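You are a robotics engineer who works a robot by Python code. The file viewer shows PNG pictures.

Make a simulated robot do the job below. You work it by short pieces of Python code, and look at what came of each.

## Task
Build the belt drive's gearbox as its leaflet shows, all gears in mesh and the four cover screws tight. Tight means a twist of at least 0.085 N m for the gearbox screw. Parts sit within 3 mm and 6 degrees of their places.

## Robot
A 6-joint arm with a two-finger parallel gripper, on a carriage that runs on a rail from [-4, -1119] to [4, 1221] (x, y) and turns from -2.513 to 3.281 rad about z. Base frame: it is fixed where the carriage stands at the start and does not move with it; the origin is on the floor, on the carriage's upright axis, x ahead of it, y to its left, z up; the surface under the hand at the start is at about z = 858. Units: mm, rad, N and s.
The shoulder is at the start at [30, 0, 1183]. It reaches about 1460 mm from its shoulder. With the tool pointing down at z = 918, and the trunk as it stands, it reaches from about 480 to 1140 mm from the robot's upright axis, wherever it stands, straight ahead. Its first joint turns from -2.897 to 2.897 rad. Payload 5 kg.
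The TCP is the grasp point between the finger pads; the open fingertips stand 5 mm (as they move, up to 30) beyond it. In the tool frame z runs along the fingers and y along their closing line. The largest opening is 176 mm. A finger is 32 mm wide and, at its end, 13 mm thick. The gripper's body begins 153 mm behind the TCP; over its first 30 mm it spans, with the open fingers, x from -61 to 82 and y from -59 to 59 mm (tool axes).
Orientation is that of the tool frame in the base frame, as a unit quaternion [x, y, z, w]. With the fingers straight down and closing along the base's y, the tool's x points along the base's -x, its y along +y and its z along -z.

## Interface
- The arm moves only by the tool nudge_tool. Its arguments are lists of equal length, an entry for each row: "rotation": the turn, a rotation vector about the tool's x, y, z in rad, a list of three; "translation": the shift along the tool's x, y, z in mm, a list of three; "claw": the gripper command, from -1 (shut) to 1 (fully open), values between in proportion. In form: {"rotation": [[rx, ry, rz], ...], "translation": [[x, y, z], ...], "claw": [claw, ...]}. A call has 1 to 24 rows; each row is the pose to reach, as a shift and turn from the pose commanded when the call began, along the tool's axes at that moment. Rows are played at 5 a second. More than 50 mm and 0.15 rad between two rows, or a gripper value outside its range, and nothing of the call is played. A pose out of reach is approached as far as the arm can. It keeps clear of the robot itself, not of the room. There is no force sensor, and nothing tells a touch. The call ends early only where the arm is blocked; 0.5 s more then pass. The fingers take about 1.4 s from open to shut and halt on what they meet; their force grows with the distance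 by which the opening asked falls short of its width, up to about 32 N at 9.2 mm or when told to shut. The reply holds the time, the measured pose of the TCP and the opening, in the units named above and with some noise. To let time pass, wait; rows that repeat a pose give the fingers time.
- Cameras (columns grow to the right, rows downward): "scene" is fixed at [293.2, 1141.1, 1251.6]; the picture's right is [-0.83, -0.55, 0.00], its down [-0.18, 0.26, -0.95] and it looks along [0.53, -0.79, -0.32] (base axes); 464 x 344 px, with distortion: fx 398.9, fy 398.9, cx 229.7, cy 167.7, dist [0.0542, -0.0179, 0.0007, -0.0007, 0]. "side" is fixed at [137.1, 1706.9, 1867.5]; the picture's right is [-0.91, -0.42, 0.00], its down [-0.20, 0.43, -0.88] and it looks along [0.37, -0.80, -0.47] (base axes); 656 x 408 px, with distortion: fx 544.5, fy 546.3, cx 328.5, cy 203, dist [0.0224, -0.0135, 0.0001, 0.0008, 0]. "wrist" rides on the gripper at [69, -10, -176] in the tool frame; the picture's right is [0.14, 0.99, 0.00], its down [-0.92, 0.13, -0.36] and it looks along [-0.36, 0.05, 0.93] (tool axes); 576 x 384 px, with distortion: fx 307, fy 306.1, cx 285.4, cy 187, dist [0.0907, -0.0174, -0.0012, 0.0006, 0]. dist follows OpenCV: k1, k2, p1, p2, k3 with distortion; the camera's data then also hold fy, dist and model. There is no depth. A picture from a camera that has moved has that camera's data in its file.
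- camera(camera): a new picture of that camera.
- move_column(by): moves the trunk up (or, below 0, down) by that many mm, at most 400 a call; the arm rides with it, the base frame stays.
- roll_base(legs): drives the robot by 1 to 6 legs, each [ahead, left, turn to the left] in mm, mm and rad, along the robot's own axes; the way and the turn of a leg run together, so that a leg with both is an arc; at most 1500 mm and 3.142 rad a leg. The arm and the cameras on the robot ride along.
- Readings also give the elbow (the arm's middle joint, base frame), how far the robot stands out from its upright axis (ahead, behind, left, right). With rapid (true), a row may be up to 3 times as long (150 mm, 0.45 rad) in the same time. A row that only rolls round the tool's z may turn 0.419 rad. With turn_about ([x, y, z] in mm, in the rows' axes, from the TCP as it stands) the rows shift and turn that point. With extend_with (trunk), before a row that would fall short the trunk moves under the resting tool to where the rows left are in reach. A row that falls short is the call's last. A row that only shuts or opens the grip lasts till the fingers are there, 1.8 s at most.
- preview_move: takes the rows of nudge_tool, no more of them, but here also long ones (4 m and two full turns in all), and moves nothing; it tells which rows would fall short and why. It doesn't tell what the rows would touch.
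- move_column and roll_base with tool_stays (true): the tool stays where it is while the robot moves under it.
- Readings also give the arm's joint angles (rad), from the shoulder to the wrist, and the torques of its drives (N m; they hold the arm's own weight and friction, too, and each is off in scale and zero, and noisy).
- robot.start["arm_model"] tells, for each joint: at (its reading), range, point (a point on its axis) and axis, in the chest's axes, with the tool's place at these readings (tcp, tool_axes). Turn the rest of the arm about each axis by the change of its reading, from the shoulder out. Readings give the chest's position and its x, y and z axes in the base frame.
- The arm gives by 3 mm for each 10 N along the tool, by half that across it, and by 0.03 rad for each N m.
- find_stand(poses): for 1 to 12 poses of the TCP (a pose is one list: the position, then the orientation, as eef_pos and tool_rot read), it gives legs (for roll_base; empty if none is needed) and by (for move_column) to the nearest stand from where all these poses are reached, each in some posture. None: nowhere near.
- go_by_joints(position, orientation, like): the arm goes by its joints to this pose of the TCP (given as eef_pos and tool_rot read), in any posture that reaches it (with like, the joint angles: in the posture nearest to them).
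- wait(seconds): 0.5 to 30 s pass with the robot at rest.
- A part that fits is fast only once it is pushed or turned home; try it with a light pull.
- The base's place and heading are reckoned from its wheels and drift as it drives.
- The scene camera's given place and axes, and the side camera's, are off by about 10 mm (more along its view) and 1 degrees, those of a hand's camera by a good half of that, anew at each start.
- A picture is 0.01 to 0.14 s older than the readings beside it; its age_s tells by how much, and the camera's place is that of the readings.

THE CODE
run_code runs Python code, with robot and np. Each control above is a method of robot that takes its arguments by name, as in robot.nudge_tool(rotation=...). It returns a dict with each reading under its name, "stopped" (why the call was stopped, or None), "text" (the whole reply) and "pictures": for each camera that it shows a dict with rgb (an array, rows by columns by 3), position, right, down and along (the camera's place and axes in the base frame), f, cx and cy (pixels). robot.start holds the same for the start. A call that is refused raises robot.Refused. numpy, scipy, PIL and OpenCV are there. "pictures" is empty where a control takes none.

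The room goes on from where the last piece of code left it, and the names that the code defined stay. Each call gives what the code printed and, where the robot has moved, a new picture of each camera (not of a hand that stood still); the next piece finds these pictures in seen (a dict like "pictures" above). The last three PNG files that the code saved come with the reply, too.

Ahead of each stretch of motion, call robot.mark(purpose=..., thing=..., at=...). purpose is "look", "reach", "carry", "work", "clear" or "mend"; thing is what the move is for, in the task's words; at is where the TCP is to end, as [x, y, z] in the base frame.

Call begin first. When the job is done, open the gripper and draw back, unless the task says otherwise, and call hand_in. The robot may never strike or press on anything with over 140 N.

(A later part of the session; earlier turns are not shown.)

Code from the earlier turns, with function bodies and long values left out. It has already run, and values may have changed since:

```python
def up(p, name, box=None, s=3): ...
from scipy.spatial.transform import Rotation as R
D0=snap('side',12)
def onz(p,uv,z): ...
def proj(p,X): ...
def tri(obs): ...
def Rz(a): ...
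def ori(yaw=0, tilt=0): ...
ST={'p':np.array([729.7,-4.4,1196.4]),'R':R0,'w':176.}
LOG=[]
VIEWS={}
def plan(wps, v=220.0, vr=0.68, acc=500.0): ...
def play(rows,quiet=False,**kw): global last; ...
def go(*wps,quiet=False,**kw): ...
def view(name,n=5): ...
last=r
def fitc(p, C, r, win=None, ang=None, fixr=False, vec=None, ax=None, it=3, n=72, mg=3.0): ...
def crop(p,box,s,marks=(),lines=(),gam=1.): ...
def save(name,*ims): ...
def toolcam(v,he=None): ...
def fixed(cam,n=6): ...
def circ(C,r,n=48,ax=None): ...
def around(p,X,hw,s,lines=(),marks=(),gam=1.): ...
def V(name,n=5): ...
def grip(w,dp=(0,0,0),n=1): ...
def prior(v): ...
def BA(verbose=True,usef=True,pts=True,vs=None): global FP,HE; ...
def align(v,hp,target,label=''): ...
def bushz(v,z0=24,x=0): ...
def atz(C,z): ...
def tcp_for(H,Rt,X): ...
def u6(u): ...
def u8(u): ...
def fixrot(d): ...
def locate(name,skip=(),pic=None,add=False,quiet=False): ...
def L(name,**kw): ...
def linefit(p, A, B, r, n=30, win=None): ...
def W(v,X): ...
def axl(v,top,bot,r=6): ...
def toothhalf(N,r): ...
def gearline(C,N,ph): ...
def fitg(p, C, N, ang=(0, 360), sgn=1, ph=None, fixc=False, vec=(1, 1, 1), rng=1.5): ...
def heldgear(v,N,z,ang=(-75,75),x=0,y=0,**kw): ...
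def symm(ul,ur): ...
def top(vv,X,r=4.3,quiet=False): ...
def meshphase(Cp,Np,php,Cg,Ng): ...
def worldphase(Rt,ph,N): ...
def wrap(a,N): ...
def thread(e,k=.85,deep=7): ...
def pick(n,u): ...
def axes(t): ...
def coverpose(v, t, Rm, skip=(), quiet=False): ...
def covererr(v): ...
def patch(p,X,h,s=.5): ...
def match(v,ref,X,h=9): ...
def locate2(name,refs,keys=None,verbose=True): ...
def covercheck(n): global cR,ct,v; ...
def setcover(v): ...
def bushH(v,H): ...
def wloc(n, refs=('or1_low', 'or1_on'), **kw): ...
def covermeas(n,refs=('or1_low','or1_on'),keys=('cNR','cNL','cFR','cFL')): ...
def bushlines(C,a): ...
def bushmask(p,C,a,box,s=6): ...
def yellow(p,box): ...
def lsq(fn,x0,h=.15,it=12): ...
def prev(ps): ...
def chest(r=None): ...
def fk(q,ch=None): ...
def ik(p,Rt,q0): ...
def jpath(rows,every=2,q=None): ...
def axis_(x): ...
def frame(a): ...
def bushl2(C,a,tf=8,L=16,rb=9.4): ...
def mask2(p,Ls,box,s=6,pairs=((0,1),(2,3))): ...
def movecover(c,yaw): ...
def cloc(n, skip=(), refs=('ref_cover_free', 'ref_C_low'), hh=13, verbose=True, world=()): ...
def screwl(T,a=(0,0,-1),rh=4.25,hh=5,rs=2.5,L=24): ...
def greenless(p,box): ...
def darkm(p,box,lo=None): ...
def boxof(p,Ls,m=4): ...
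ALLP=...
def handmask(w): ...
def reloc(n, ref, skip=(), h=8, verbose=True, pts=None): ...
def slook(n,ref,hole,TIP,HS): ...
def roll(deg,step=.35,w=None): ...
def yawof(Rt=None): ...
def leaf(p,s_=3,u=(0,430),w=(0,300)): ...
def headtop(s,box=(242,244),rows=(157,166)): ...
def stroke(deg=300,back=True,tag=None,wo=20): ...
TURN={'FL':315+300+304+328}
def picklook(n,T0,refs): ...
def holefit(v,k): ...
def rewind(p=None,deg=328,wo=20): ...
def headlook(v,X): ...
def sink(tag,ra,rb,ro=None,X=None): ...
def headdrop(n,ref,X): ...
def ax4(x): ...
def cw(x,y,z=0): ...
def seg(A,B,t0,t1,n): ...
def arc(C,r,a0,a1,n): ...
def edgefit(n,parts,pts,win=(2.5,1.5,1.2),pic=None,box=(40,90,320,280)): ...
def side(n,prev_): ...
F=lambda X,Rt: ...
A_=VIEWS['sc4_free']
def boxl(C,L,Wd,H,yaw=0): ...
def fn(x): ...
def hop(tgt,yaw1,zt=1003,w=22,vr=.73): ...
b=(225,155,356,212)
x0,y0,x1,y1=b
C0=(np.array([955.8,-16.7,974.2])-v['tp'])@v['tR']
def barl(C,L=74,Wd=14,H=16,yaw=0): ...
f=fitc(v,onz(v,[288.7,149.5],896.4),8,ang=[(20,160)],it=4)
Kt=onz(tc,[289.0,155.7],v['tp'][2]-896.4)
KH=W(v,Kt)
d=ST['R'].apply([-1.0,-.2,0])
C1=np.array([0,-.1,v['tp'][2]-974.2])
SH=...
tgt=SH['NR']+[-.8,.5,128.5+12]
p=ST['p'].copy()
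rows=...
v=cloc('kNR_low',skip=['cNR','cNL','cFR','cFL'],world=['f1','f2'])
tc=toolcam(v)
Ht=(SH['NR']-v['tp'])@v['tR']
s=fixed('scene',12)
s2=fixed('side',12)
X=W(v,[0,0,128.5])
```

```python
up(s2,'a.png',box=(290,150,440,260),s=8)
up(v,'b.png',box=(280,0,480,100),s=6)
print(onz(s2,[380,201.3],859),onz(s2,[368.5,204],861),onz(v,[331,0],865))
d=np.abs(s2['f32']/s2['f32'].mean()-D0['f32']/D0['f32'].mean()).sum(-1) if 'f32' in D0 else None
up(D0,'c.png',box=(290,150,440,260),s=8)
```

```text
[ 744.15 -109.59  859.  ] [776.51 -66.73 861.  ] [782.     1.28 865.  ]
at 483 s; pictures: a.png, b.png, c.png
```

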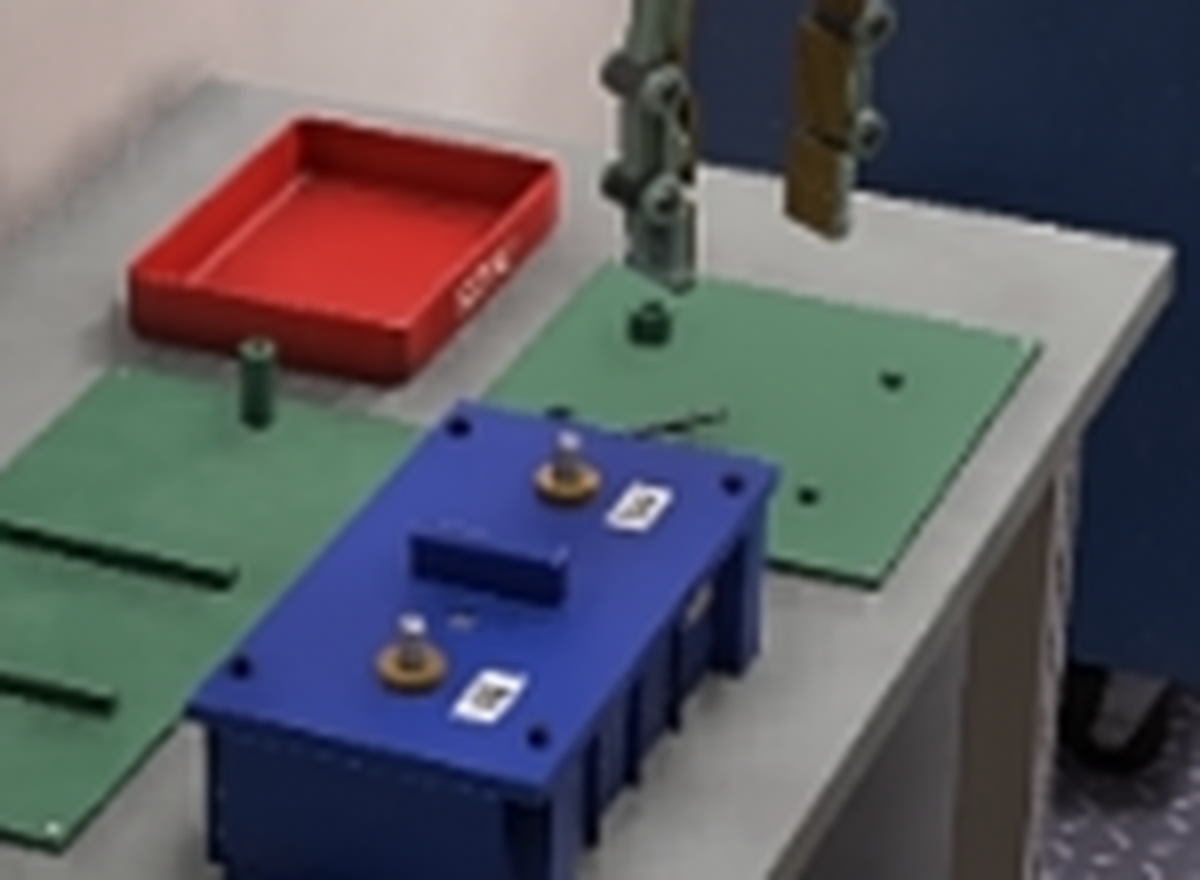

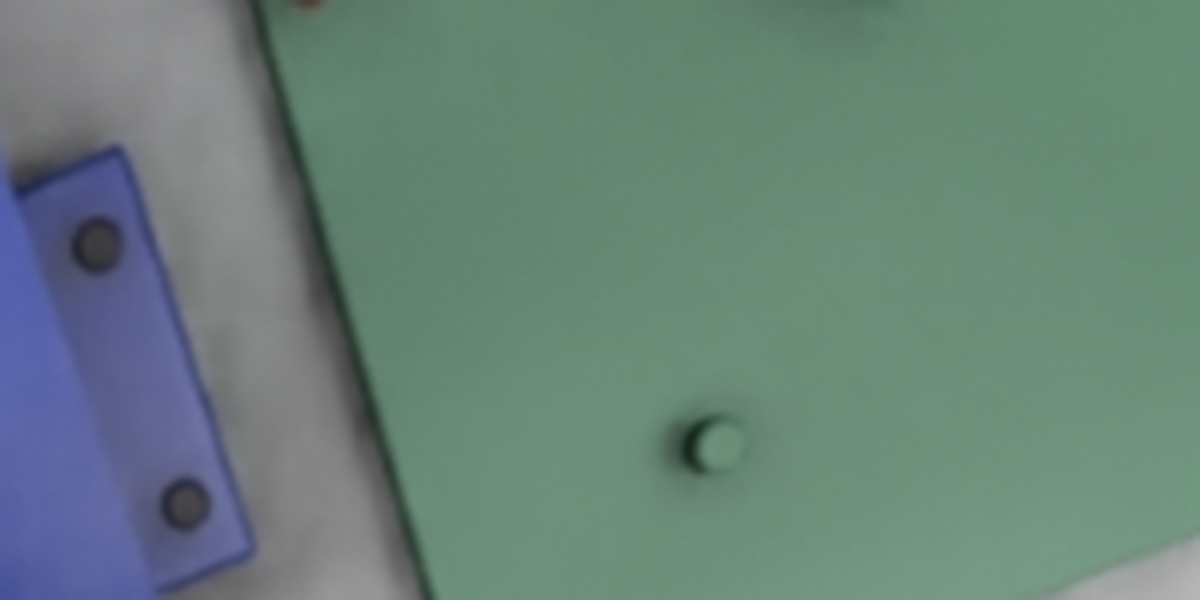

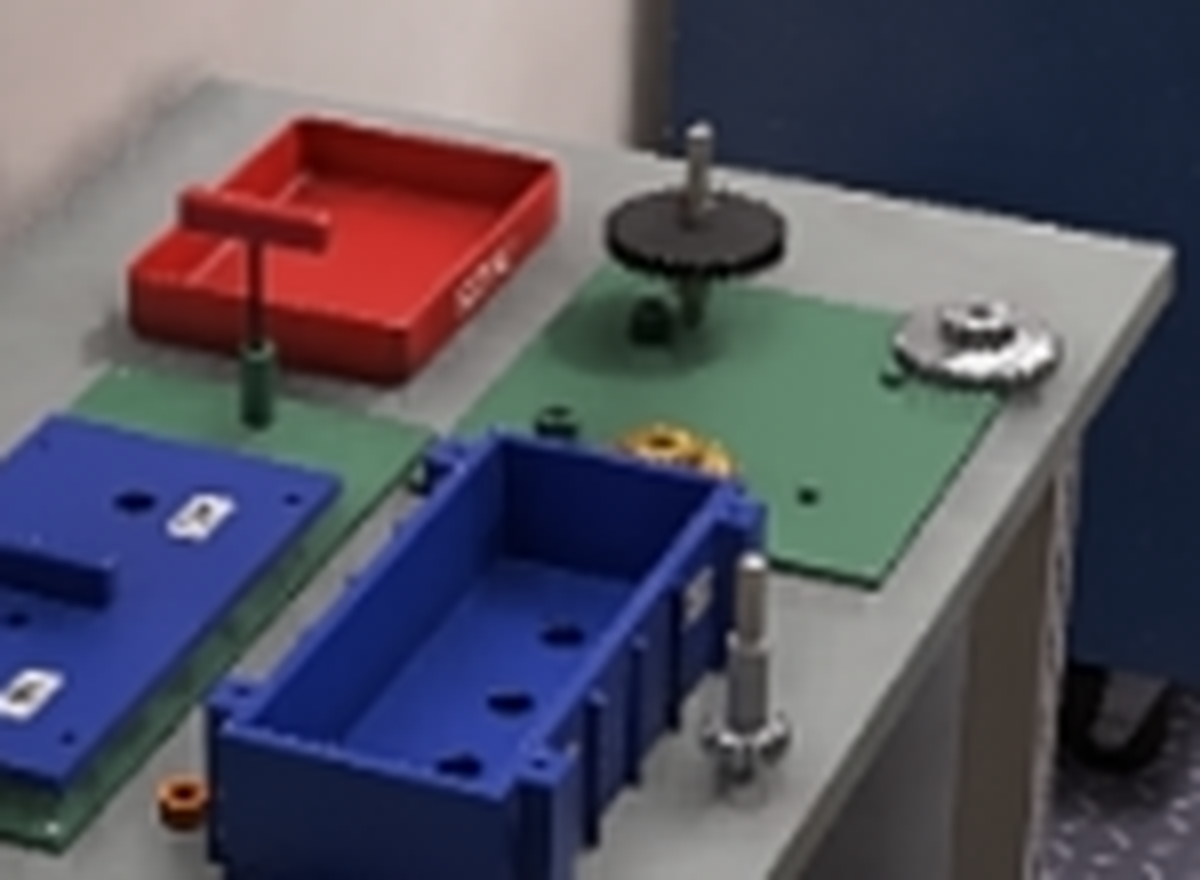

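```python
import inspect
v=view('now0'); up(v,'a.png',s=2)
s=fixed('scene'); d=fixed('side'); up(s,'b.png',s=2.5); up(d,'c.png',s=2)
```

```text
at 483 s; pictures: a.png, b.png, c.png
```

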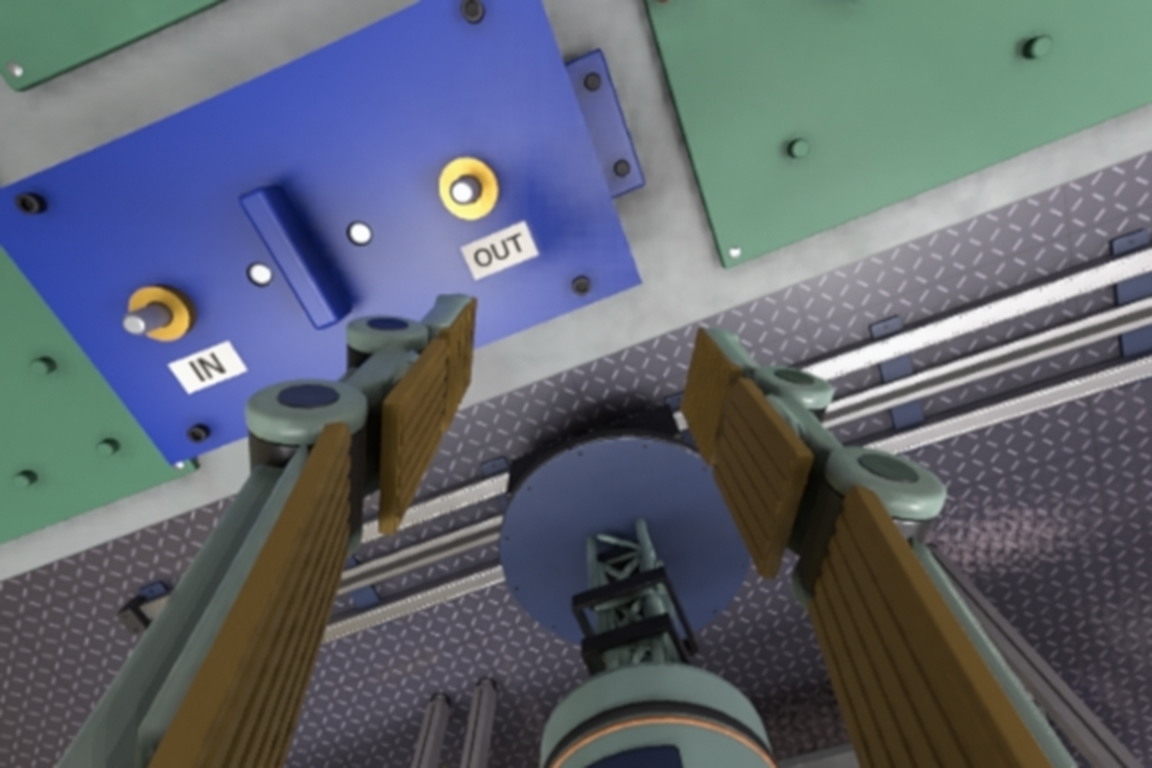

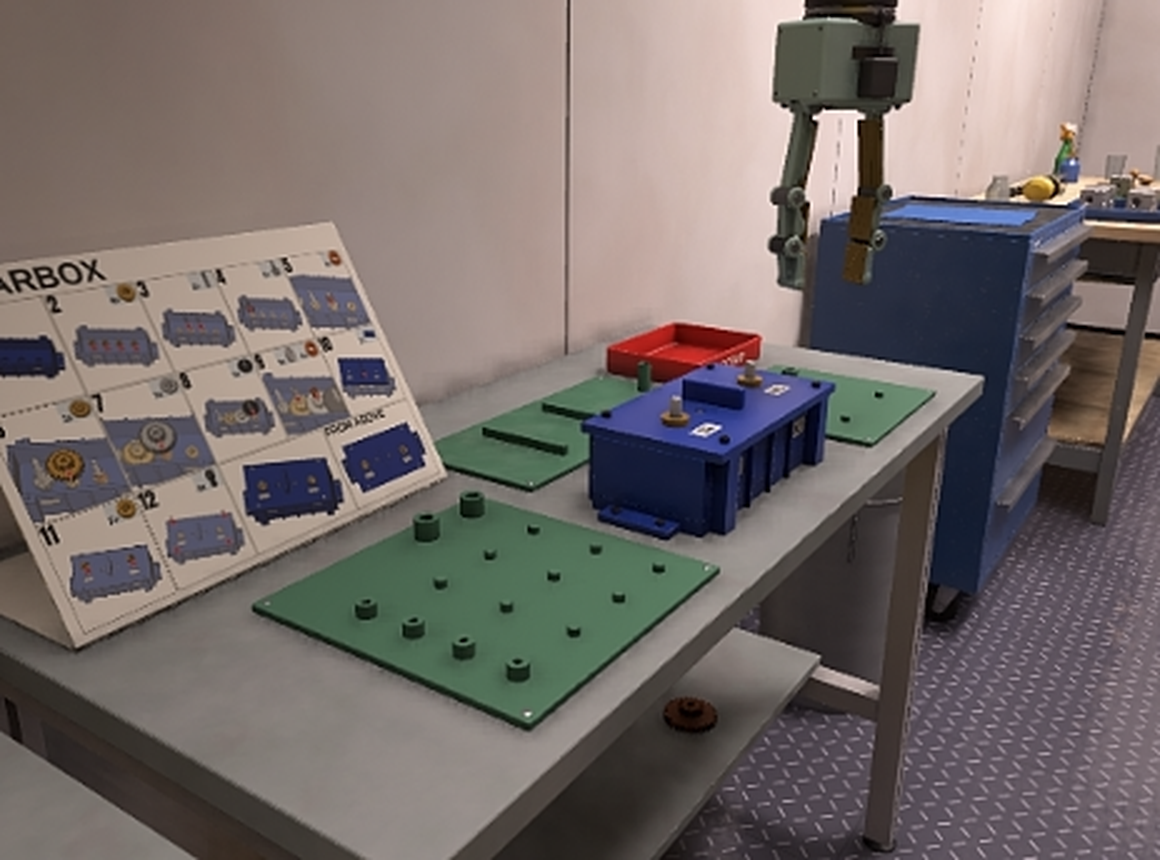

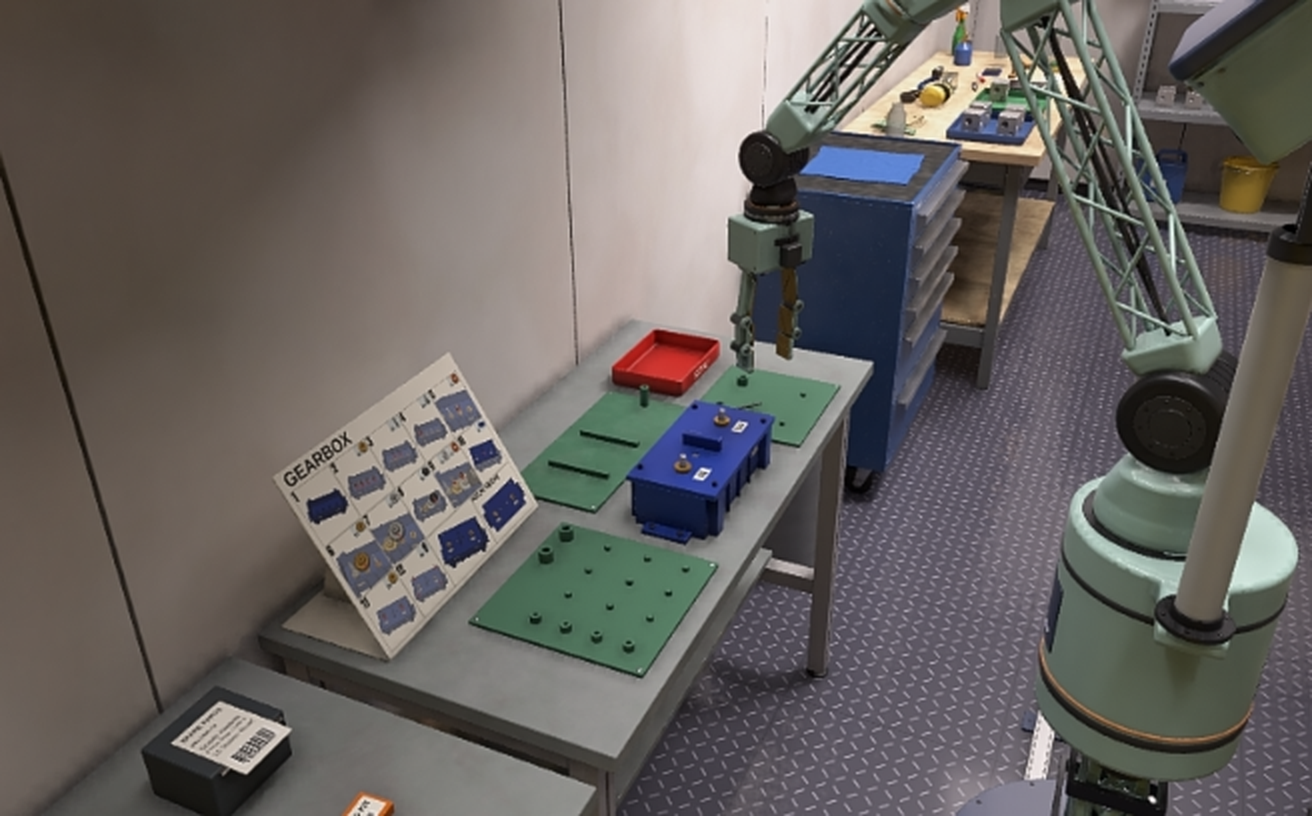

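```python
print(len(LOG)); print(ST['p'],yawof(),ST['w'],last['joint angles'])
for i,(s,r) in list(enumerate(LOG))[-135:]:
    e=np.array(r['eef_pos'])-s['p']; a=(R.from_quat(r['tool_rot'])*s['R'].inv()).as_rotvec()*1000
    print(i,round(r['time_s']),s['p'].round(1),round(yawof(s['R'])),'w',s['w'],r['grip_width'],'e',e.round(1),'rz',round(a[2]),'tq',np.round(np.array(r['joint torques'])[[1,3,6]],2))
```

```text
92.2 980.3] 150 w 0.0 9.8 e [ 0.4 -0.8  3.3] rz 0 tq [-50.12  -9.43   0.01]
151 271 [669.4  93.8 981.9] 150 w 0 9.8 e [ 0.1  0.4 -1. ] rz -2 tq [-55.19 -11.29  -0.03]
152 272 [669.4  93.5 968.9] 150 w 0.0 9.8 e [-0.2 -0.2  1.3] rz -2 tq [-54.22 -11.19  -0.12]
153 276 [669.4  93.5 968.9] -178 w 0.0 9.8 e [-0.1  0.2 -0.3] rz -1 tq [-55.26  -9.43  -0.07]
154 277 [669.2  93.9 969. ] -178 w 20 19.5 e [-1.   0.4 -0.3] rz -3 tq [-54.9  -10.75   0.01]
155 281 [669.2  93.9 969. ] 150 w 20 19.5 e [-0.5  0.2 -0.3] rz 8 tq [-54.17  -9.9    0.05]
156 282 [669.2  93.9 969. ] 150 w 0 9.4 e [ 0.9 -0.5  0.1] rz -2 tq [-55.64  -9.57  -0.09]
157 286 [669.2  93.9 969. ] -178 w 0 9.4 e [-0.4 -0.9 -0.6] rz 3 tq [-57.94 -13.44  -0.36]
158 287 [669.2  93.9 969. ] -178 w 20 19.6 e [ 0.  -0.6  0.8] rz 3 tq [-54.82 -10.95   0.01]
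159 291 [669.2  93.9 969. ] 150 w 20 19.6 e [ 0.2 -1.1  1.4] rz 8 tq [-54.91 -10.7    0.04]
160 292 [669.2  93.9 969. ] 150 w 0 9.6 e [-0.2  0.5  0.1] rz 6 tq [-56.42  -9.7    0.04]
161 296 [669.2  93.9 969. ] -178 w 0 9.6 e [ 0.  -0.2 -1.8] rz -5 tq [-59.78 -13.3    0.05]
162 297 [669.2  93.9 969. ] -178 w 20 19.5 e [ 2.  -1.6  0.3] rz -1 tq [-55.05 -10.57   0.03]
163 302 [669.2  93.9 969. ] 150 w 20 19.5 e [ 1.3 -0.3  0.2] rz 8 tq [-55.02 -10.89   0.03]
164 302 [669.2  93.9 969. ] 150 w 0 9.3 e [ 1.1 -0.1  0.2] rz -2 tq [-55.02 -10.95  -0.05]
165 307 [669.2  93.9 969. ] -178 w 0 9.3 e [-1.8  0.9 -1.2] rz -3 tq [-54.73 -13.2    0.02]
166 308 [669.2  93.9 969. ] -178 w 20 20.7 e [-1.4  0.1  0.5] rz -3 tq [-54.48 -10.76   0.04]
167 312 [669.2  93.9 969. ] 150 w 20 20.7 e [-0.1 -0.8 -0.1] rz 6 tq [-56.5  -10.89  -0.11]
168 313 [669.2  93.9 969. ] 150 w 0 8.6 e [-0.3  0.3  0.6] rz 6 tq [-54.85  -9.7   -0.04]
169 317 [669.2  93.9 969. ] -178 w 0 8.6 e [-0.3  0.   0.1] rz -1 tq [-57.4  -13.01  -0.95]
170 318 [669.2  93.9 969. ] -178 w 22 21.9 e [-0.3 -1.   1. ] rz 1 tq [-55.58 -10.59   0.02]
171 323 [806.  659.6 903.7] -15 w 24.0 23.7 e [ 0.  -0.6 -0.7] rz 1 tq [-74.69 -14.32   0.06]
172 324 [808.8 661.3 903.7] -15 w 0 9.8 e [ 0.7 -2.2 -0.1] rz 1 tq [-73.53 -13.96  -0.04]
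173 329 [801.4  93.7 995.7] 153 w 0.0 9.8 e [-0.5 -1.3  2. ] rz -1 tq [-63.72 -13.51  -0.07]
174 330 [801.8  94.2 984. ] 153 w 0.0 9.8 e [ 0.1 -0.7  1.1] rz -1 tq [-64.61 -14.54   0.03]
175 331 [800.1  94.2 980.6] 153 w 0 9.8 e [ 1.  -0.7 -0.1] rz -1 tq [-65.03 -14.29  -0.05]
176 332 [800.6  93.7 969. ] 153 w 0.0 9.8 e [0.7 0.3 2.6] rz -3 tq [-62.34 -13.67   0.07]
177 336 [800.6  93.7 969. ] -175 w 0.0 9.8 e [ 0.7 -0.5  0.2] rz -1 tq [-65.66 -11.9   -0.19]
178 337 [800.3  94.1 969.2] -175 w 20 20.2 e [ 0.8 -1.1  0. ] rz 1 tq [-65.23 -13.66  -0.08]
179 341 [800.3  94.1 969.2] 153 w 20 20.2 e [ 1.  -0.9 -0.5] rz 5 tq [-65.14 -13.32  -0.07]
180 342 [800.3  94.1 969.2] 153 w 0 9.6 e [ 1.3 -1.5  0.8] rz 3 tq [-65.42 -13.56  -0.05]
181 346 [800.3  94.1 969.2] -175 w 0 9.6 e [ 1.5 -0.2 -0.1] rz -1 tq [-67.26 -11.18  -0.07]
182 347 [800.3  94.1 969.2] -175 w 20 19.5 e [-0.6 -0.7 -0.1] rz 3 tq [-65.01 -13.7    0.02]
183 351 [800.3  94.1 969.2] 153 w 20 19.5 e [-0.7 -1.7  0.2] rz 3 tq [-66.13 -13.82  -0.07]
184 352 [800.3  94.1 969.2] 153 w 0 9.7 e [0.4 0.  0.4] rz 5 tq [-66.   -13.04   0.03]
185 356 [800.3  94.1 969.2] -175 w 0 8.5 e [ 0.8 -0.5  0.1] rz -1 tq [-67.03 -13.61   0.04]
186 357 [800.3  94.1 969.2] -175 w 20 19.4 e [-0.6  0.1  0.4] rz -1 tq [-64.79 -14.05   0.  ]
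187 362 [800.3  94.1 969.2] 153 w 20 19.4 e [ 1.1 -1.3  0.4] rz 5 tq [-64.85 -13.03  -0.02]
188 362 [800.3  94.1 969.2] 153 w 0 9.7 e [ 1.3 -0.8  0.2] rz -1 tq [-64.36 -12.65   0.  ]
189 367 [800.3  94.1 969.2] -175 w 0 9.7 e [ 0.1 -0.3  0.3] rz 1 tq [-69.55 -12.13  -0.16]
190 367 [800.3  94.1 969.2] -175 w 22 21.5 e [0.7 0.  0.5] rz 1 tq [-64.75 -13.75  -0.05]
191 372 [ 860.2  298.3 1013.7] 9 w 22.0 21.5 e [-1.3  0.7  1.4] rz 0 tq [-66.66 -15.27  -0.03]
192 377 [937.  499.5 889.5] 176 w 22.0 21.5 e [-0.1 -1.9  0.4] rz -3 tq [-78.41 -15.47   0.16]
193 378 [936.9 500.4 879.3] 176 w 22.0 21.5 e [-0.6 -1.9  0.1] rz -3 tq [-79.48 -15.47   0.01]
194 379 [936.9 500.4 878.1] 176 w 0 9.6 e [-1.1 -0.7  1. ] rz 3 tq [-79.45 -15.47   0.05]
195 384 [669.7 348.  978.4] 90 w 0.0 9.6 e [ 0.7 -0.4  1.1] rz 3 tq [-70.54  -5.48  -0.02]
196 385 [669.2 346.  971.7] 90 w 0.0 9.6 e [0.3 0.4 0.5] rz 3 tq [-70.23  -4.78  -0.12]
197 386 [669.2 345.7 967.7] 90 w 0.0 9.6 e [-0.3  0.3  1.8] rz 5 tq [-70.81  -4.92  -0.03]
198 387 [669.8 345.  959.9] 90 w 0.0 9.6 e [-0.5  0.7  1.2] rz 2 tq [-67.92  -5.02   0.01]
199 388 [669.8 345.  960.7] 90 w 24 23.4 e [-0.7  0.  -0.4] rz 2 tq [-71.06  -3.83  -0.05]
200 392 [669.5 323.6 971.5] 169 w 22.0 22.9 e [-0.5 -1.9 -0.3] rz 0 tq [-54.01 -10.36   0.  ]
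201 393 [669.4 324.3 972.8] 169 w 0 9.6 e [-1.2 -1.  -0.5] rz 0 tq [-53.58 -10.86  -0.06]
202 394 [670.  324.3 969.4] 169 w 0.0 9.6 e [-1.7 -1.   2.6] rz -2 tq [-48.29  -9.52  -0.14]
203 398 [670.  324.3 969.4] -159 w 0.0 9.7 e [ 0.5  1.4 -1.6] rz -2 tq [-54.9  -10.78   0.04]
204 399 [670.  324.3 971.2] -159 w 0 9.7 e [ 0.5  1.4 -3.4] rz 2 tq [-58.61 -11.39   0.02]
205 400 [669.8 324.3 969.3] -159 w 20 19.5 e [ 0.1  1.3 -0.1] rz 2 tq [-53.82  -9.82  -0.01]
206 404 [669.8 324.3 969.3] 169 w 20 19.5 e [-0.9  0.1 -0.1] rz 4 tq [-55.71 -10.1   -0.01]
207 405 [669.8 324.3 969.3] 169 w 0 9.6 e [ 0.  -0.2 -0.4] rz 4 tq [-55.02  -9.15  -0.06]
208 409 [669.8 324.3 969.3] -159 w 0 9.6 e [-0.8 -0.9 -0.8] rz -2 tq [-56.7  -12.66  -0.03]
209 409 [669.8 324.3 969.3] -159 w 20 20.5 e [ 1.2 -1.5 -0.3] rz -3 tq [-54.45  -9.92   0.01]
210 414 [669.8 324.3 969.3] 169 w 20 20.5 e [-0.3  0.6  0.7] rz 6 tq [-53.54  -9.91   0.02]
211 414 [669.8 324.3 969.3] 169 w 0 9.5 e [-0.2  0.3  0.4] rz 4 tq [-54.12 -10.35   0.  ]
212 419 [669.8 324.3 969.3] -159 w 0 9.5 e [-1.  -0.3 -1.3] rz 2 tq [-53.41 -10.96   0.41]
213 420 [669.8 324.3 969.3] -159 w 20 19.5 e [ 1.  -1.1 -0.1] rz 2 tq [-54.32 -10.08   0.04]
214 424 [669.8 324.3 969.3] 169 w 20 19.5 e [-0.1 -1.1 -0.5] rz 2 tq [-53.46 -10.24  -0.1 ]
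215 424 [669.8 324.3 969.3] 169 w 0 8.7 e [ 0.  -0.9 -0.4] rz 4 tq [-53.56 -10.48  -0.07]
216 429 [669.8 324.3 969.3] -159 w 0 8.7 e [ 0.  -1.  -0.8] rz 0 tq [-55.92  -9.63   0.02]
217 429 [669.8 324.3 968.7] -159 w 20 19.7 e [-0.2 -0.9  0.6] rz -2 tq [-53.95 -10.03   0.08]
218 434 [669.8 324.3 968.7] 169 w 20 19.7 e [ 0.6  0.1 -0.3] rz 4 tq [-54.72  -9.92  -0.01]
219 435 [669.8 324.3 968.7] 169 w 0 9.5 e [ 0.4  0.1 -0.2] rz 2 tq [-54.25 -10.41  -0.06]
220 439 [669.8 324.3 968.7] -159 w 0 9.5 e [ 0.5 -0.4 -0.7] rz 2 tq [-56.42 -11.38   0.  ]
221 440 [669.8 324.3 968.7] -159 w 22 22.3 e [ 1.  -0.4  0.1] rz 0 tq [-54.17 -10.66   0.03]
222 445 [ 737.7  324.2 1003. ] 8 w 22.0 22.3 e [ 1.6 -2.   2.3] rz 6 tq [-59.11 -12.35  -0.06]
223 449 [801.2 324.2 968.7] 167 w 22.0 22.3 e [ 0.7 -1.2  0.7] rz 4 tq [-64.08 -12.33   0.02]
224 450 [801.2 324.5 968.7] 167 w 0 8.8 e [ 0.7 -1.2  0.9] rz 4 tq [-64.46 -12.84   0.1 ]
225 454 [801.2 324.5 968.7] -161 w 0 8.4 e [ 0.6 -1.2  0.5] rz -4 tq [-63.92 -12.23  -0.08]
226 455 [801.2 324.5 968.7] -161 w 22 21.7 e [ 0.4  0.4 -0.2] rz -4 tq [-64.05 -13.77  -0.04]
227 460 [ 800.8  209.3 1003. ] -4 w 22.0 21.7 e [-0.9  0.6  1.1] rz -1 tq [-62.92 -13.69  -0.1 ]
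228 464 [800.3  94.1 968.5] 152 w 22.0 21.7 e [0.2 1.3 0.2] rz 0 tq [-64.69 -13.81  -0.02]
229 465 [800.7  94.1 968.5] 152 w 0 8.3 e [0.  1.3 0. ] rz 0 tq [-64.45 -13.68  -0.06]
230 469 [800.7  94.1 968.5] -176 w 0 8.3 e [ 0.   0.8 -0.1] rz -2 tq [-70.9  -17.68  -0.06]
231 471 [800.7  94.1 968.5] -176 w 22 21.7 e [ 0.2 -1.   0.5] rz -2 tq [-66.01 -13.59  -0.02]
232 474 [955.8 -16.7 984.8] -90 w 92.0 91.7 e [-0.4  0.4 -0.2] rz 6 tq [-80.69 -17.79   0.  ]
233 475 [955.6 -17.7 984.8] -90 w 73 80.2 e [-2.3  0.2  0.7] rz 0 tq [-77.99 -17.48   0.  ]
234 476 [955.6 -17.7 984.8] -90 w 76.2 80.2 e [-2.4  0.2  0.7] rz 0 tq [-78.4  -18.05  -0.04]
235 480 [ 810.8   35.9 1101.4] 31 w 76.2 76.0 e [-1.2 -1.3 -0.7] rz 4 tq [-64.15 -16.5   -0.03]
236 483 [ 669.3   94.4 1083.1] 150 w 76.2 76.0 e [0.9 1.2 0.7] rz 4 tq [-51.93 -14.68   0.02]
at 483 s; pictures: none, as the robot has not moved
```

```python
a=VIEWS['key_down']; b=VIEWS['key_held']
save('a.png',crop(a,(200,110,390,230),6))
save('b.png',crop(b,(200,110,390,230),6))
print([k for k in VIEWS])
ks=[]
for k,v in VIEWS.items():
    X=np.array([954,-16,966.]); 
    if (X-v['position'])@v['along']>50:
        u=proj(v,X)[0]
        if 20<u[0]<556 and 20<u[1]<364: ks.append((round(np.linalg.norm(X-v['position'])),k,u.round(),v['position'].round()))
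for x in sorted(ks,key=lambda t:t[0])[:25]: print(x)
```

```text
['start', 'over', 'A_hover', 'A_down', 'A_held', 'h4_high', 'h4_low', 'h4_in', 'h4_in2', 'h4_pull', 'h4_in3', 'h4_pull2', 'B_down', 'B_held', 'h3_low', 'h3_low2', 'h3_in', 'D_down', 'D_held', 'h2_low', 'h2_low2', 'h2_in', 'E_down', 'E_held', 'h1_low', 'h1_low2', 'h1_in', 'ax1_down', 'ax1_held', 'ax1_high', 'ax1_low', 'ax1_in', 'ax2_down', 'ax2_held', 'ax2_low', 'ax2_in', 'in_down', 'in_held', 'in_low', 'in_in', 'or1_down', 'or1_held', 'or1_low', 'or1_on', 'or1_in', 'brass_down', 'brass_held', 'brass_low', 'brass_on', 'brass_mesh', 'brass_in', 'steel_down', 'steel_held', 'steel_low', 'steel_on', 'steel_mesh', 'steel_in', 'black_down', 'black_held', 'black_low', 'black_on', 'black_in', 'white_down', 'white_held', 'white_low', 'white_low2', 'white_mend', 'white_mend2', 'white_down2', 'white_held2', 'white_up', 'white_low3', 'white_on', 'white_in', 'or2_down', 'or2_held', 'or2_low', 'or2_on', 'or2_in', 'cover_down', 'cover_held', 'cover_up', 'cover_high', 'cover_low', 'cover_on', 'cover_on2', 'cover_on3', 'cover_on4', 'cover_on5', 'cover_on6', 'cover_on7', 'cover_on8', 'cover_on9', 'cover_free', 'C_down', 'C_low', 'C_on', 'C_in', 'C_in2', 'C_in3', 'C_in4', 'C_in5', 'C_free', 'F_hover', 'F_down', 'F_held', 'F_low', 'ref_cover_free', 'ref_C_low', 'ref_C_on', 'F_on', 'F_in', 'F_low_w', 'F_on_w', 'F_in_w', 'F_free', 'sc1_down', 'sc1_held', 'sc1_low', 'sc1_near', 'sc1_in', 'sc1_in2', 'sc1_in3', 'sc1_t1', 'sc1_t1w', 'sc1_t2', 'sc1_pull', 'sc1_o2', 'sc1_s2_a', 'sc1_s2_b', 'sc1_o3', 'sc1_s3_a', 'sc1_s3_b', 'sc1_s4_a', 'sc1_s4_b', 'sc2_down', 'sc2_held', 'sc2_low', 'sc2_near', 'sc2_in', 'sc2_in1', 'sc2_in2', 'sc2_s1_b', 'sc2_o2', 'sc2_s2_a', 'sc2_s2_b', 'sc2_o3', 'sc2_s3_a', 'sc2_s3_b', 'sc2_o4', 'sc2_s4_a', 'sc2_s4_b',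 'sc2_o5', 'sc2_s5_a', 'sc2_s5_b', 'sc2_free', 'sc3_down', 'sc3_held', 'sc3_low', 'sc3_near', 'sc3_in', 'sc3_in2', 'sc3_s1_b', 'sc3_o2', 'sc3_s2_a', 'sc3_s2_b', 'sc3_o3', 'sc3_s3_a', 'sc3_s3_b', 'sc3_o4', 'sc3_s4_a', 'sc3_s4_b', 'sc3_free', 'sc4_hover', 'sc4_down', 'sc4_held', 'sc4_low', 'sc4_near', 'sc4_in', 'sc4_in2', 'sc4_free', 'sc4_o1', 'sc4_h2', 'sc4_h3', 'sc4_s1_b', 'sc4_pull', 'sc4_o2', 'sc4_s2_a', 'sc4_s2_b', 'sc4_o3', 'sc4_s3_a', 'sc4_s3_b', 'sc4_o4', 'sc4_s4_a', 'sc4_s4_b', 'sc4_o5', 'sc4_s5_a', 'sc4_s5_b', 'sc4_free2', 'FL_o', 'FL_a', 'FL_b', 'FL_free', 'FR_o', 'FR_a', 'FR_b', 'FR_free', 'key_down', 'key_held', 'kNR_low', 'now0']
(206, 'key_down', array([291., 183.]), array([ 940.,   54., 1160.]))
(207, 'key_held', array([292., 182.]), array([ 939.,   53., 1160.]))
(247, 'h4_low', array([323., 208.]), array([ 750.,   60., 1083.]))
(294, 'sc2_in2', array([288., 295.]), array([ 738.,   70., 1146.]))
(294, 'sc2_o4', array([287., 328.]), array([ 737.,   71., 1145.]))
(384, 'sc1_in2', array([447.,  77.]), array([ 872.,  313., 1147.]))
(384, 'sc1_in3', array([444.,  79.]), array([ 872.,  313., 1147.]))
(501, 'start', array([260., 268.]), array([ 660.,  -18., 1371.]))
(562, 'over', array([ 85., 248.]), array([ 661.,  241., 1372.]))
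(600, 'sc4_in2', array([111.,  50.]), array([ 683.,  512., 1053.]))
(600, 'sc4_free', array([111.,  51.]), array([ 683.,  512., 1049.]))
(603, 'sc4_near', array([113.,  58.]), array([ 682.,  513., 1064.]))
(603, 'sc4_in', array([112.,  55.]), array([ 681.,  513., 1060.]))
(605, 'sc4_low', array([114.,  64.]), array([ 683.,  516., 1069.]))
(657, 'sc2_held', array([ 24., 278.]), array([ 758.,  601., 1078.]))
(658, 'sc2_down', array([ 28., 275.]), array([ 761.,  603., 1079.]))
(724, 'sc3_down', array([196., 217.]), array([ 735.,  664., 1079.]))
(725, 'sc3_held', array([237., 202.]), array([ 738.,  667., 1079.]))
at 483 s; pictures: a.png, b.png
```

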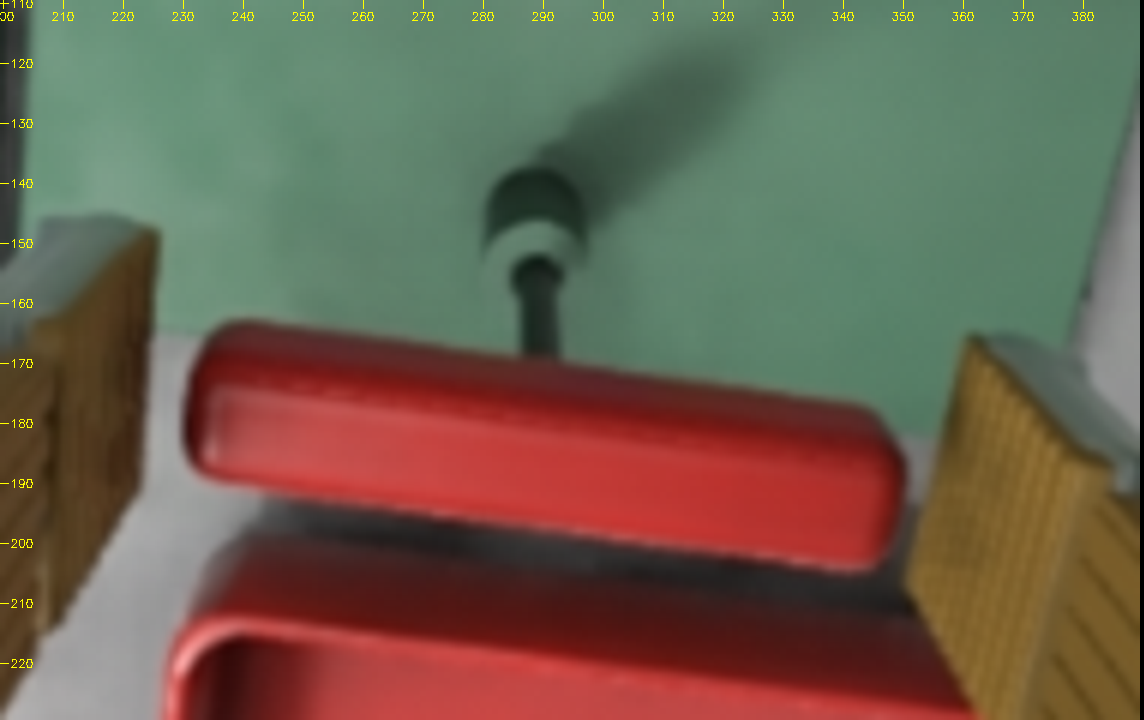

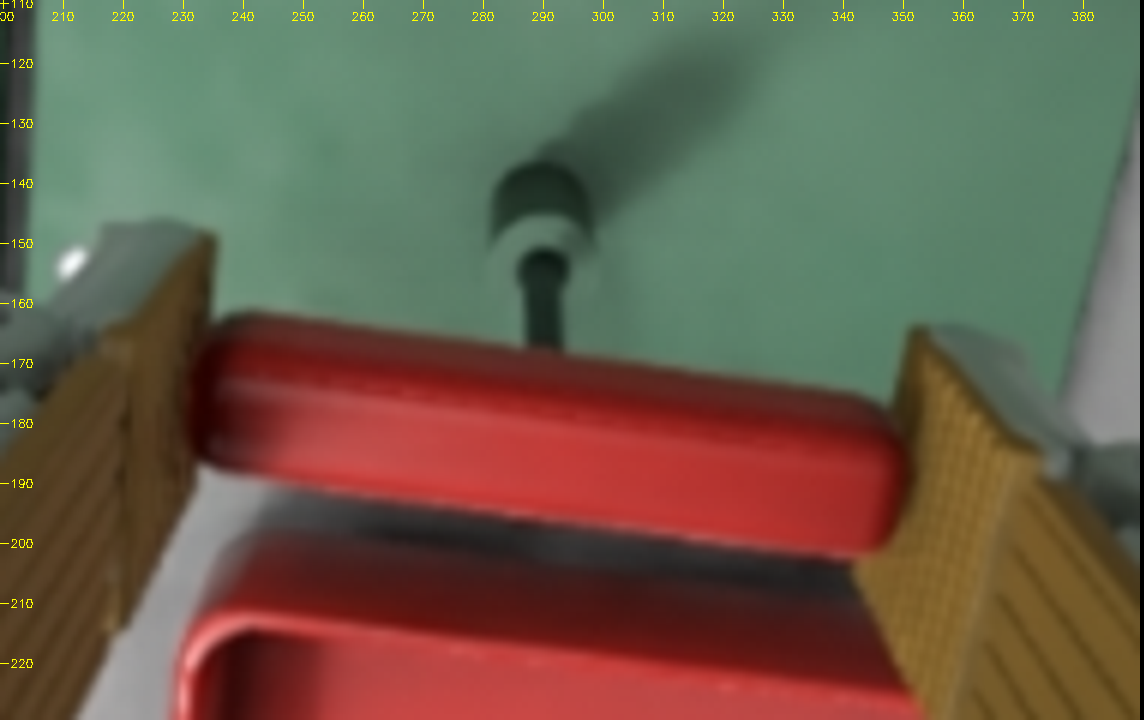

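```python
robot.mark(purpose="reach",thing="cover screw (near right)",at=[669.2,93.9,968.5])
go(dict(p=np.array([669.2,93.9,1005.]),R=ori(150),w=22,r=0),dict(p=np.array([669.2,93.9,968.5]),R=ori(150),w=22))
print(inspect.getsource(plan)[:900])
v=headdrop('NR6_o','sc2_o5',[670.1,93.95,942.8]); print(v['tp'])
for rf in ['sc2_o4','sc2_o3','sc2_o2']:
    try: headdrop('NR6_o',rf,[670.1,93.95,943]); print(rf,VIEWS['NR6_o']['tp'])
    except Exception as e: print(rf,e)
save('a.png',headlook(VIEWS['NR6_o'],[670.1,93.95,942.6]),headlook(VIEWS['sc2_o5'],[670.1,93.95,942.6]))
```

```text
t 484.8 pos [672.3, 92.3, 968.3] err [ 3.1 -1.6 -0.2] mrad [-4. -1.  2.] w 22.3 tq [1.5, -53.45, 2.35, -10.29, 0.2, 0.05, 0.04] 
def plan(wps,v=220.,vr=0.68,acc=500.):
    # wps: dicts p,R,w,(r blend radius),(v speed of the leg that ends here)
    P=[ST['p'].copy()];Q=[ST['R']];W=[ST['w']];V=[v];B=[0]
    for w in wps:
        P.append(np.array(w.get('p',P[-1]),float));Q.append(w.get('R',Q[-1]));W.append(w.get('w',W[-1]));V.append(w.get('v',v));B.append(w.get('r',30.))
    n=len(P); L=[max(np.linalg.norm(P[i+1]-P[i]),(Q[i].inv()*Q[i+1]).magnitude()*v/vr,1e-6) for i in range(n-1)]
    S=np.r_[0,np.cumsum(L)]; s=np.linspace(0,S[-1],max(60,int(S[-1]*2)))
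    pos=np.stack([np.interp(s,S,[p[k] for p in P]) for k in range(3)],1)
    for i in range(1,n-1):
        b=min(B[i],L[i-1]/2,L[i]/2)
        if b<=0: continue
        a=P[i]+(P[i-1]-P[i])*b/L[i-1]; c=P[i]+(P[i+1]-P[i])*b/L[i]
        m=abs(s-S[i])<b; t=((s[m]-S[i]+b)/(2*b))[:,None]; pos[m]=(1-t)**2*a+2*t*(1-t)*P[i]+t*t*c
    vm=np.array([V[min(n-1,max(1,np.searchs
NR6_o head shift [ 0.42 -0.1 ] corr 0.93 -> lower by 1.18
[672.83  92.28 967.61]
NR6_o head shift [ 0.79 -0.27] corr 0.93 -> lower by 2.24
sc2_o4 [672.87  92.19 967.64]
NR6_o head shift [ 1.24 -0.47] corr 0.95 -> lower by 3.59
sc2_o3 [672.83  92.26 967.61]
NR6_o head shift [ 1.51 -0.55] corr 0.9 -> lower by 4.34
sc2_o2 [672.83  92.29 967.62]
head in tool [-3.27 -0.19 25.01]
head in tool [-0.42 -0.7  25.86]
at 485 s; pictures: scene, wrist, side, a.png
```

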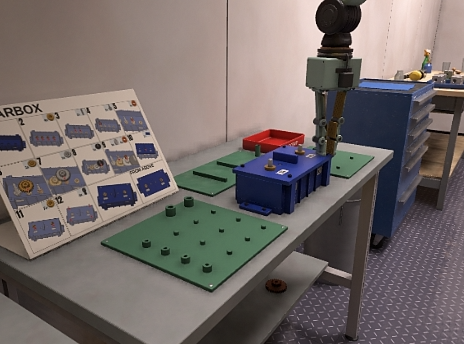

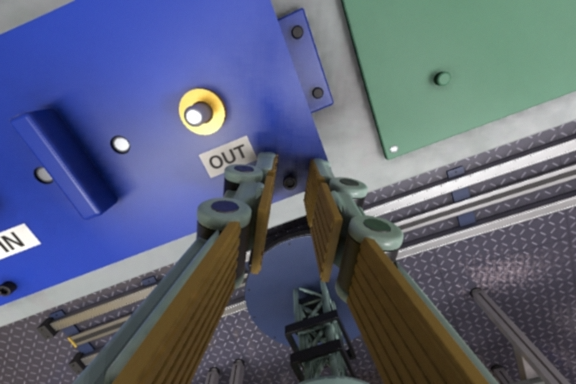

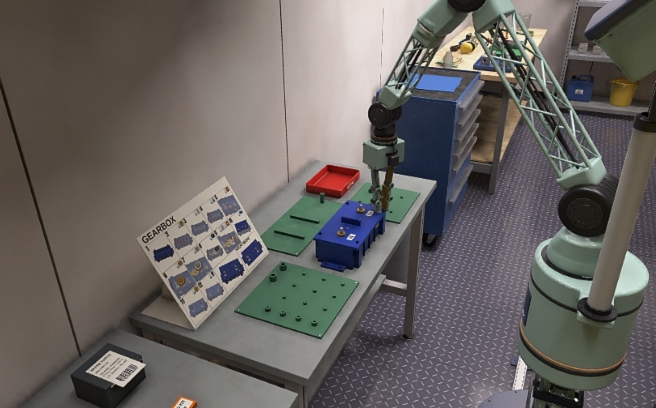

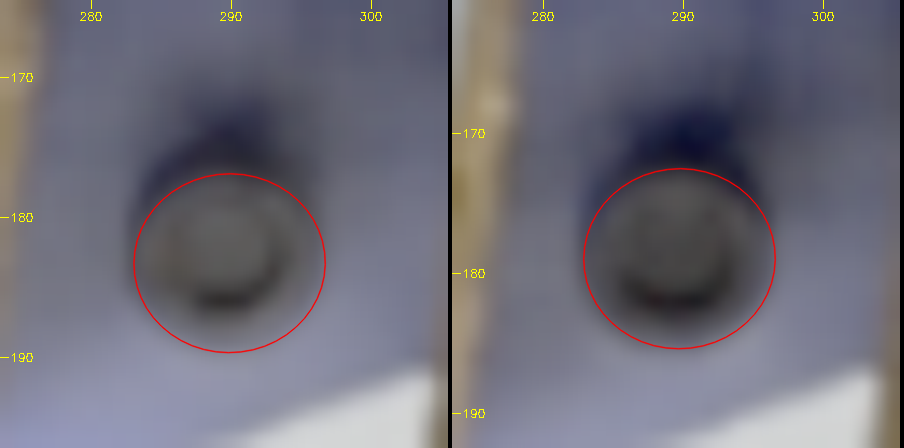

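```python
robot.mark(purpose="work",thing="cover screw (near right)",at=[669.2,93.9,968.3])
p=np.array([667.6,94.9,968.5])
play([(p,ST['R'],22),(p,ST['R'],0)])
v=reloc('NR6_a','sc2_s5_a'); print((np.array([670.1,93.95,942.6])-v['tp'])@v['tR'])
```

```text
t 485.7 pos [669.0, 94.5, 969.8] err [ 1.4 -0.4  1.3] mrad [-7. -2.  2.] w 9.5 tq [3.25, -56.06, 1.73, -9.65, 0.0, 0.35, 0.0] 
NR6_a 12 patches, rms px 0.05 tool [670.72  93.98 968.83] tool-cmd [ 3.12 -0.92  0.33] mrad [-7.1  -4.12  3.04] sd [0.05 0.05 0.06]
[-0.71  0.23 26.23]
at 486 s; pictures: scene, wrist, side
```

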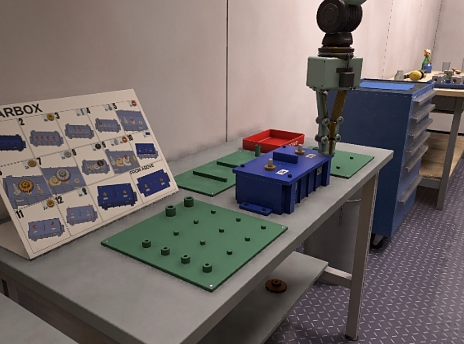

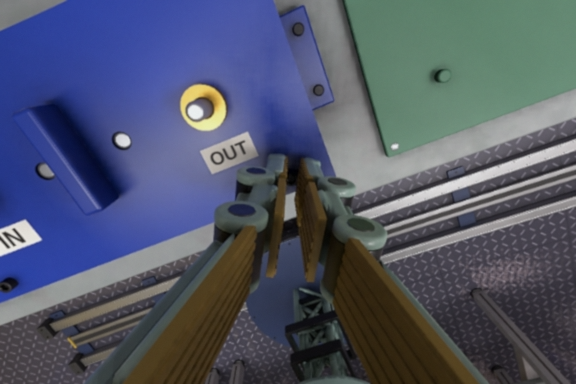

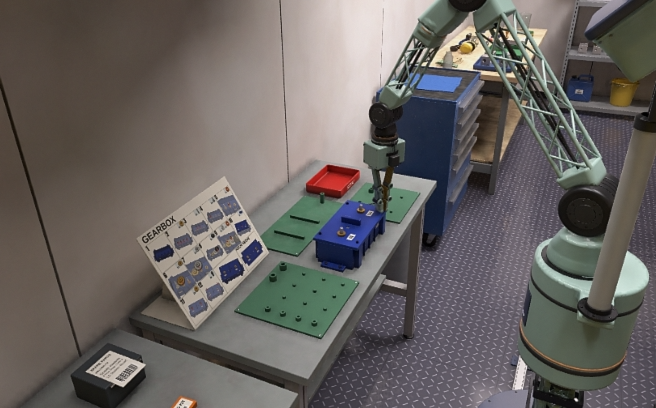

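```python
def turn(p1,deg=328):
    rows=roll(deg,.4); p0=ST['p'].copy(); p1=np.array(p1,float)
    return play([(p0+(p1-p0)*min(1,(i+1)/5),q,w) for i,(_,q,w) in enumerate(rows)])
def tq(n=12):
    rs=[robot.camera(camera='scene') for _ in range(n)]
    if 'joint torques' not in rs[0]: print(rs[0].keys()); return
    T=np.array([r['joint torques'] for r in rs]); print('tq',T.mean(0).round(2),'j7',T[:,6],'w',np.mean([r['grip_width'] for r in rs]).round(2),'t',rs[0]['time_s'],rs[-1]['time_s'])
    return T.mean(0)
turn([669.1,94.0,968.3]); TURN['NR']=TURN.get('NR',1640)+328
tq()
v=reloc('NR6_b','sc2_s5_b'); print((np.array([670.1,93.95,942.6])-v['tp'])@v['tR'], TURN)
```

```text
t 490.2 pos [669.2, 94.2, 968.3] err [0.1 0.2 0. ] mrad [ 6. -2. -5.] w 9.1 tq [0.46, -51.14, 1.77, -12.98, -0.99, 0.34, 0.71] 
dict_keys(['stopped', 'text', 'taken', 'pictures'])
NR6_b 12 patches, rms px 0.17 tool [670.23  94.29 968.63] tool-cmd [1.13 0.29 0.33] mrad [-0.05  3.02 -6.57] sd [0.07 0.06 0.09]
[-0.06  0.34 26.03] {'FL': 1575, 'NR': 1968, 'FR': 1640, 'NL': 1640}
at 490 s; pictures: scene, wrist, side
```

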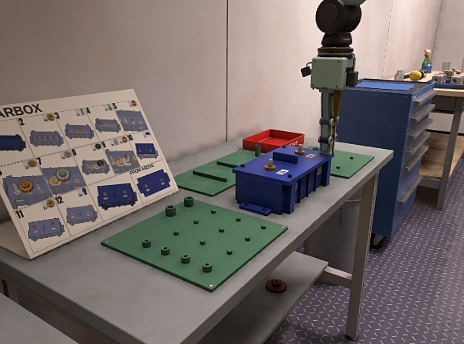

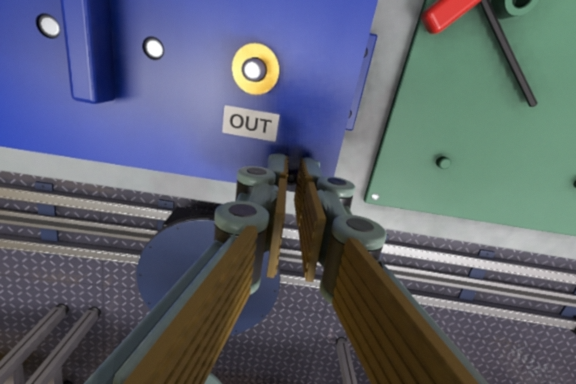

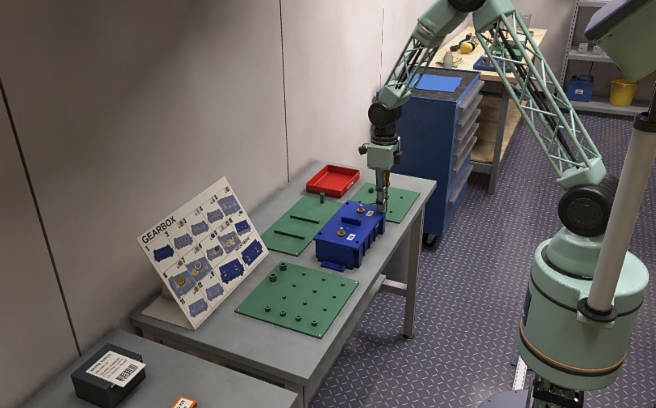

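```python
up(VIEWS['NR6_b'],'a.png',box=(400,0,576,130),s=6)
robot.mark(purpose="work",thing="cover screw (near right), light pull",at=[669.1,94.0,968.5])
r=play([(ST['p']+[0,0,4],ST['R'],0),(ST['p']+[0,0,7.5],ST['R'],0)])
v=reloc('NR6_pull','NR6_b')
```

```text
t 490.7 pos [669.2, 94.2, 968.4] err [ 0.1  0.2 -7.4] mrad [ 4. -2. -5.] w 9.1 tq [1.38, -66.74, 2.11, -13.93, -0.21, 0.44, -0.03] 
NR6_pull 12 patches, rms px 0.09 tool [670.    94.21 968.77] tool-cmd [ 0.9   0.21 -7.03] mrad [ 1.63 -7.36 -5.14] sd [0.06 0.05 0.07]
at 491 s; pictures: scene, wrist, side, a.png
```

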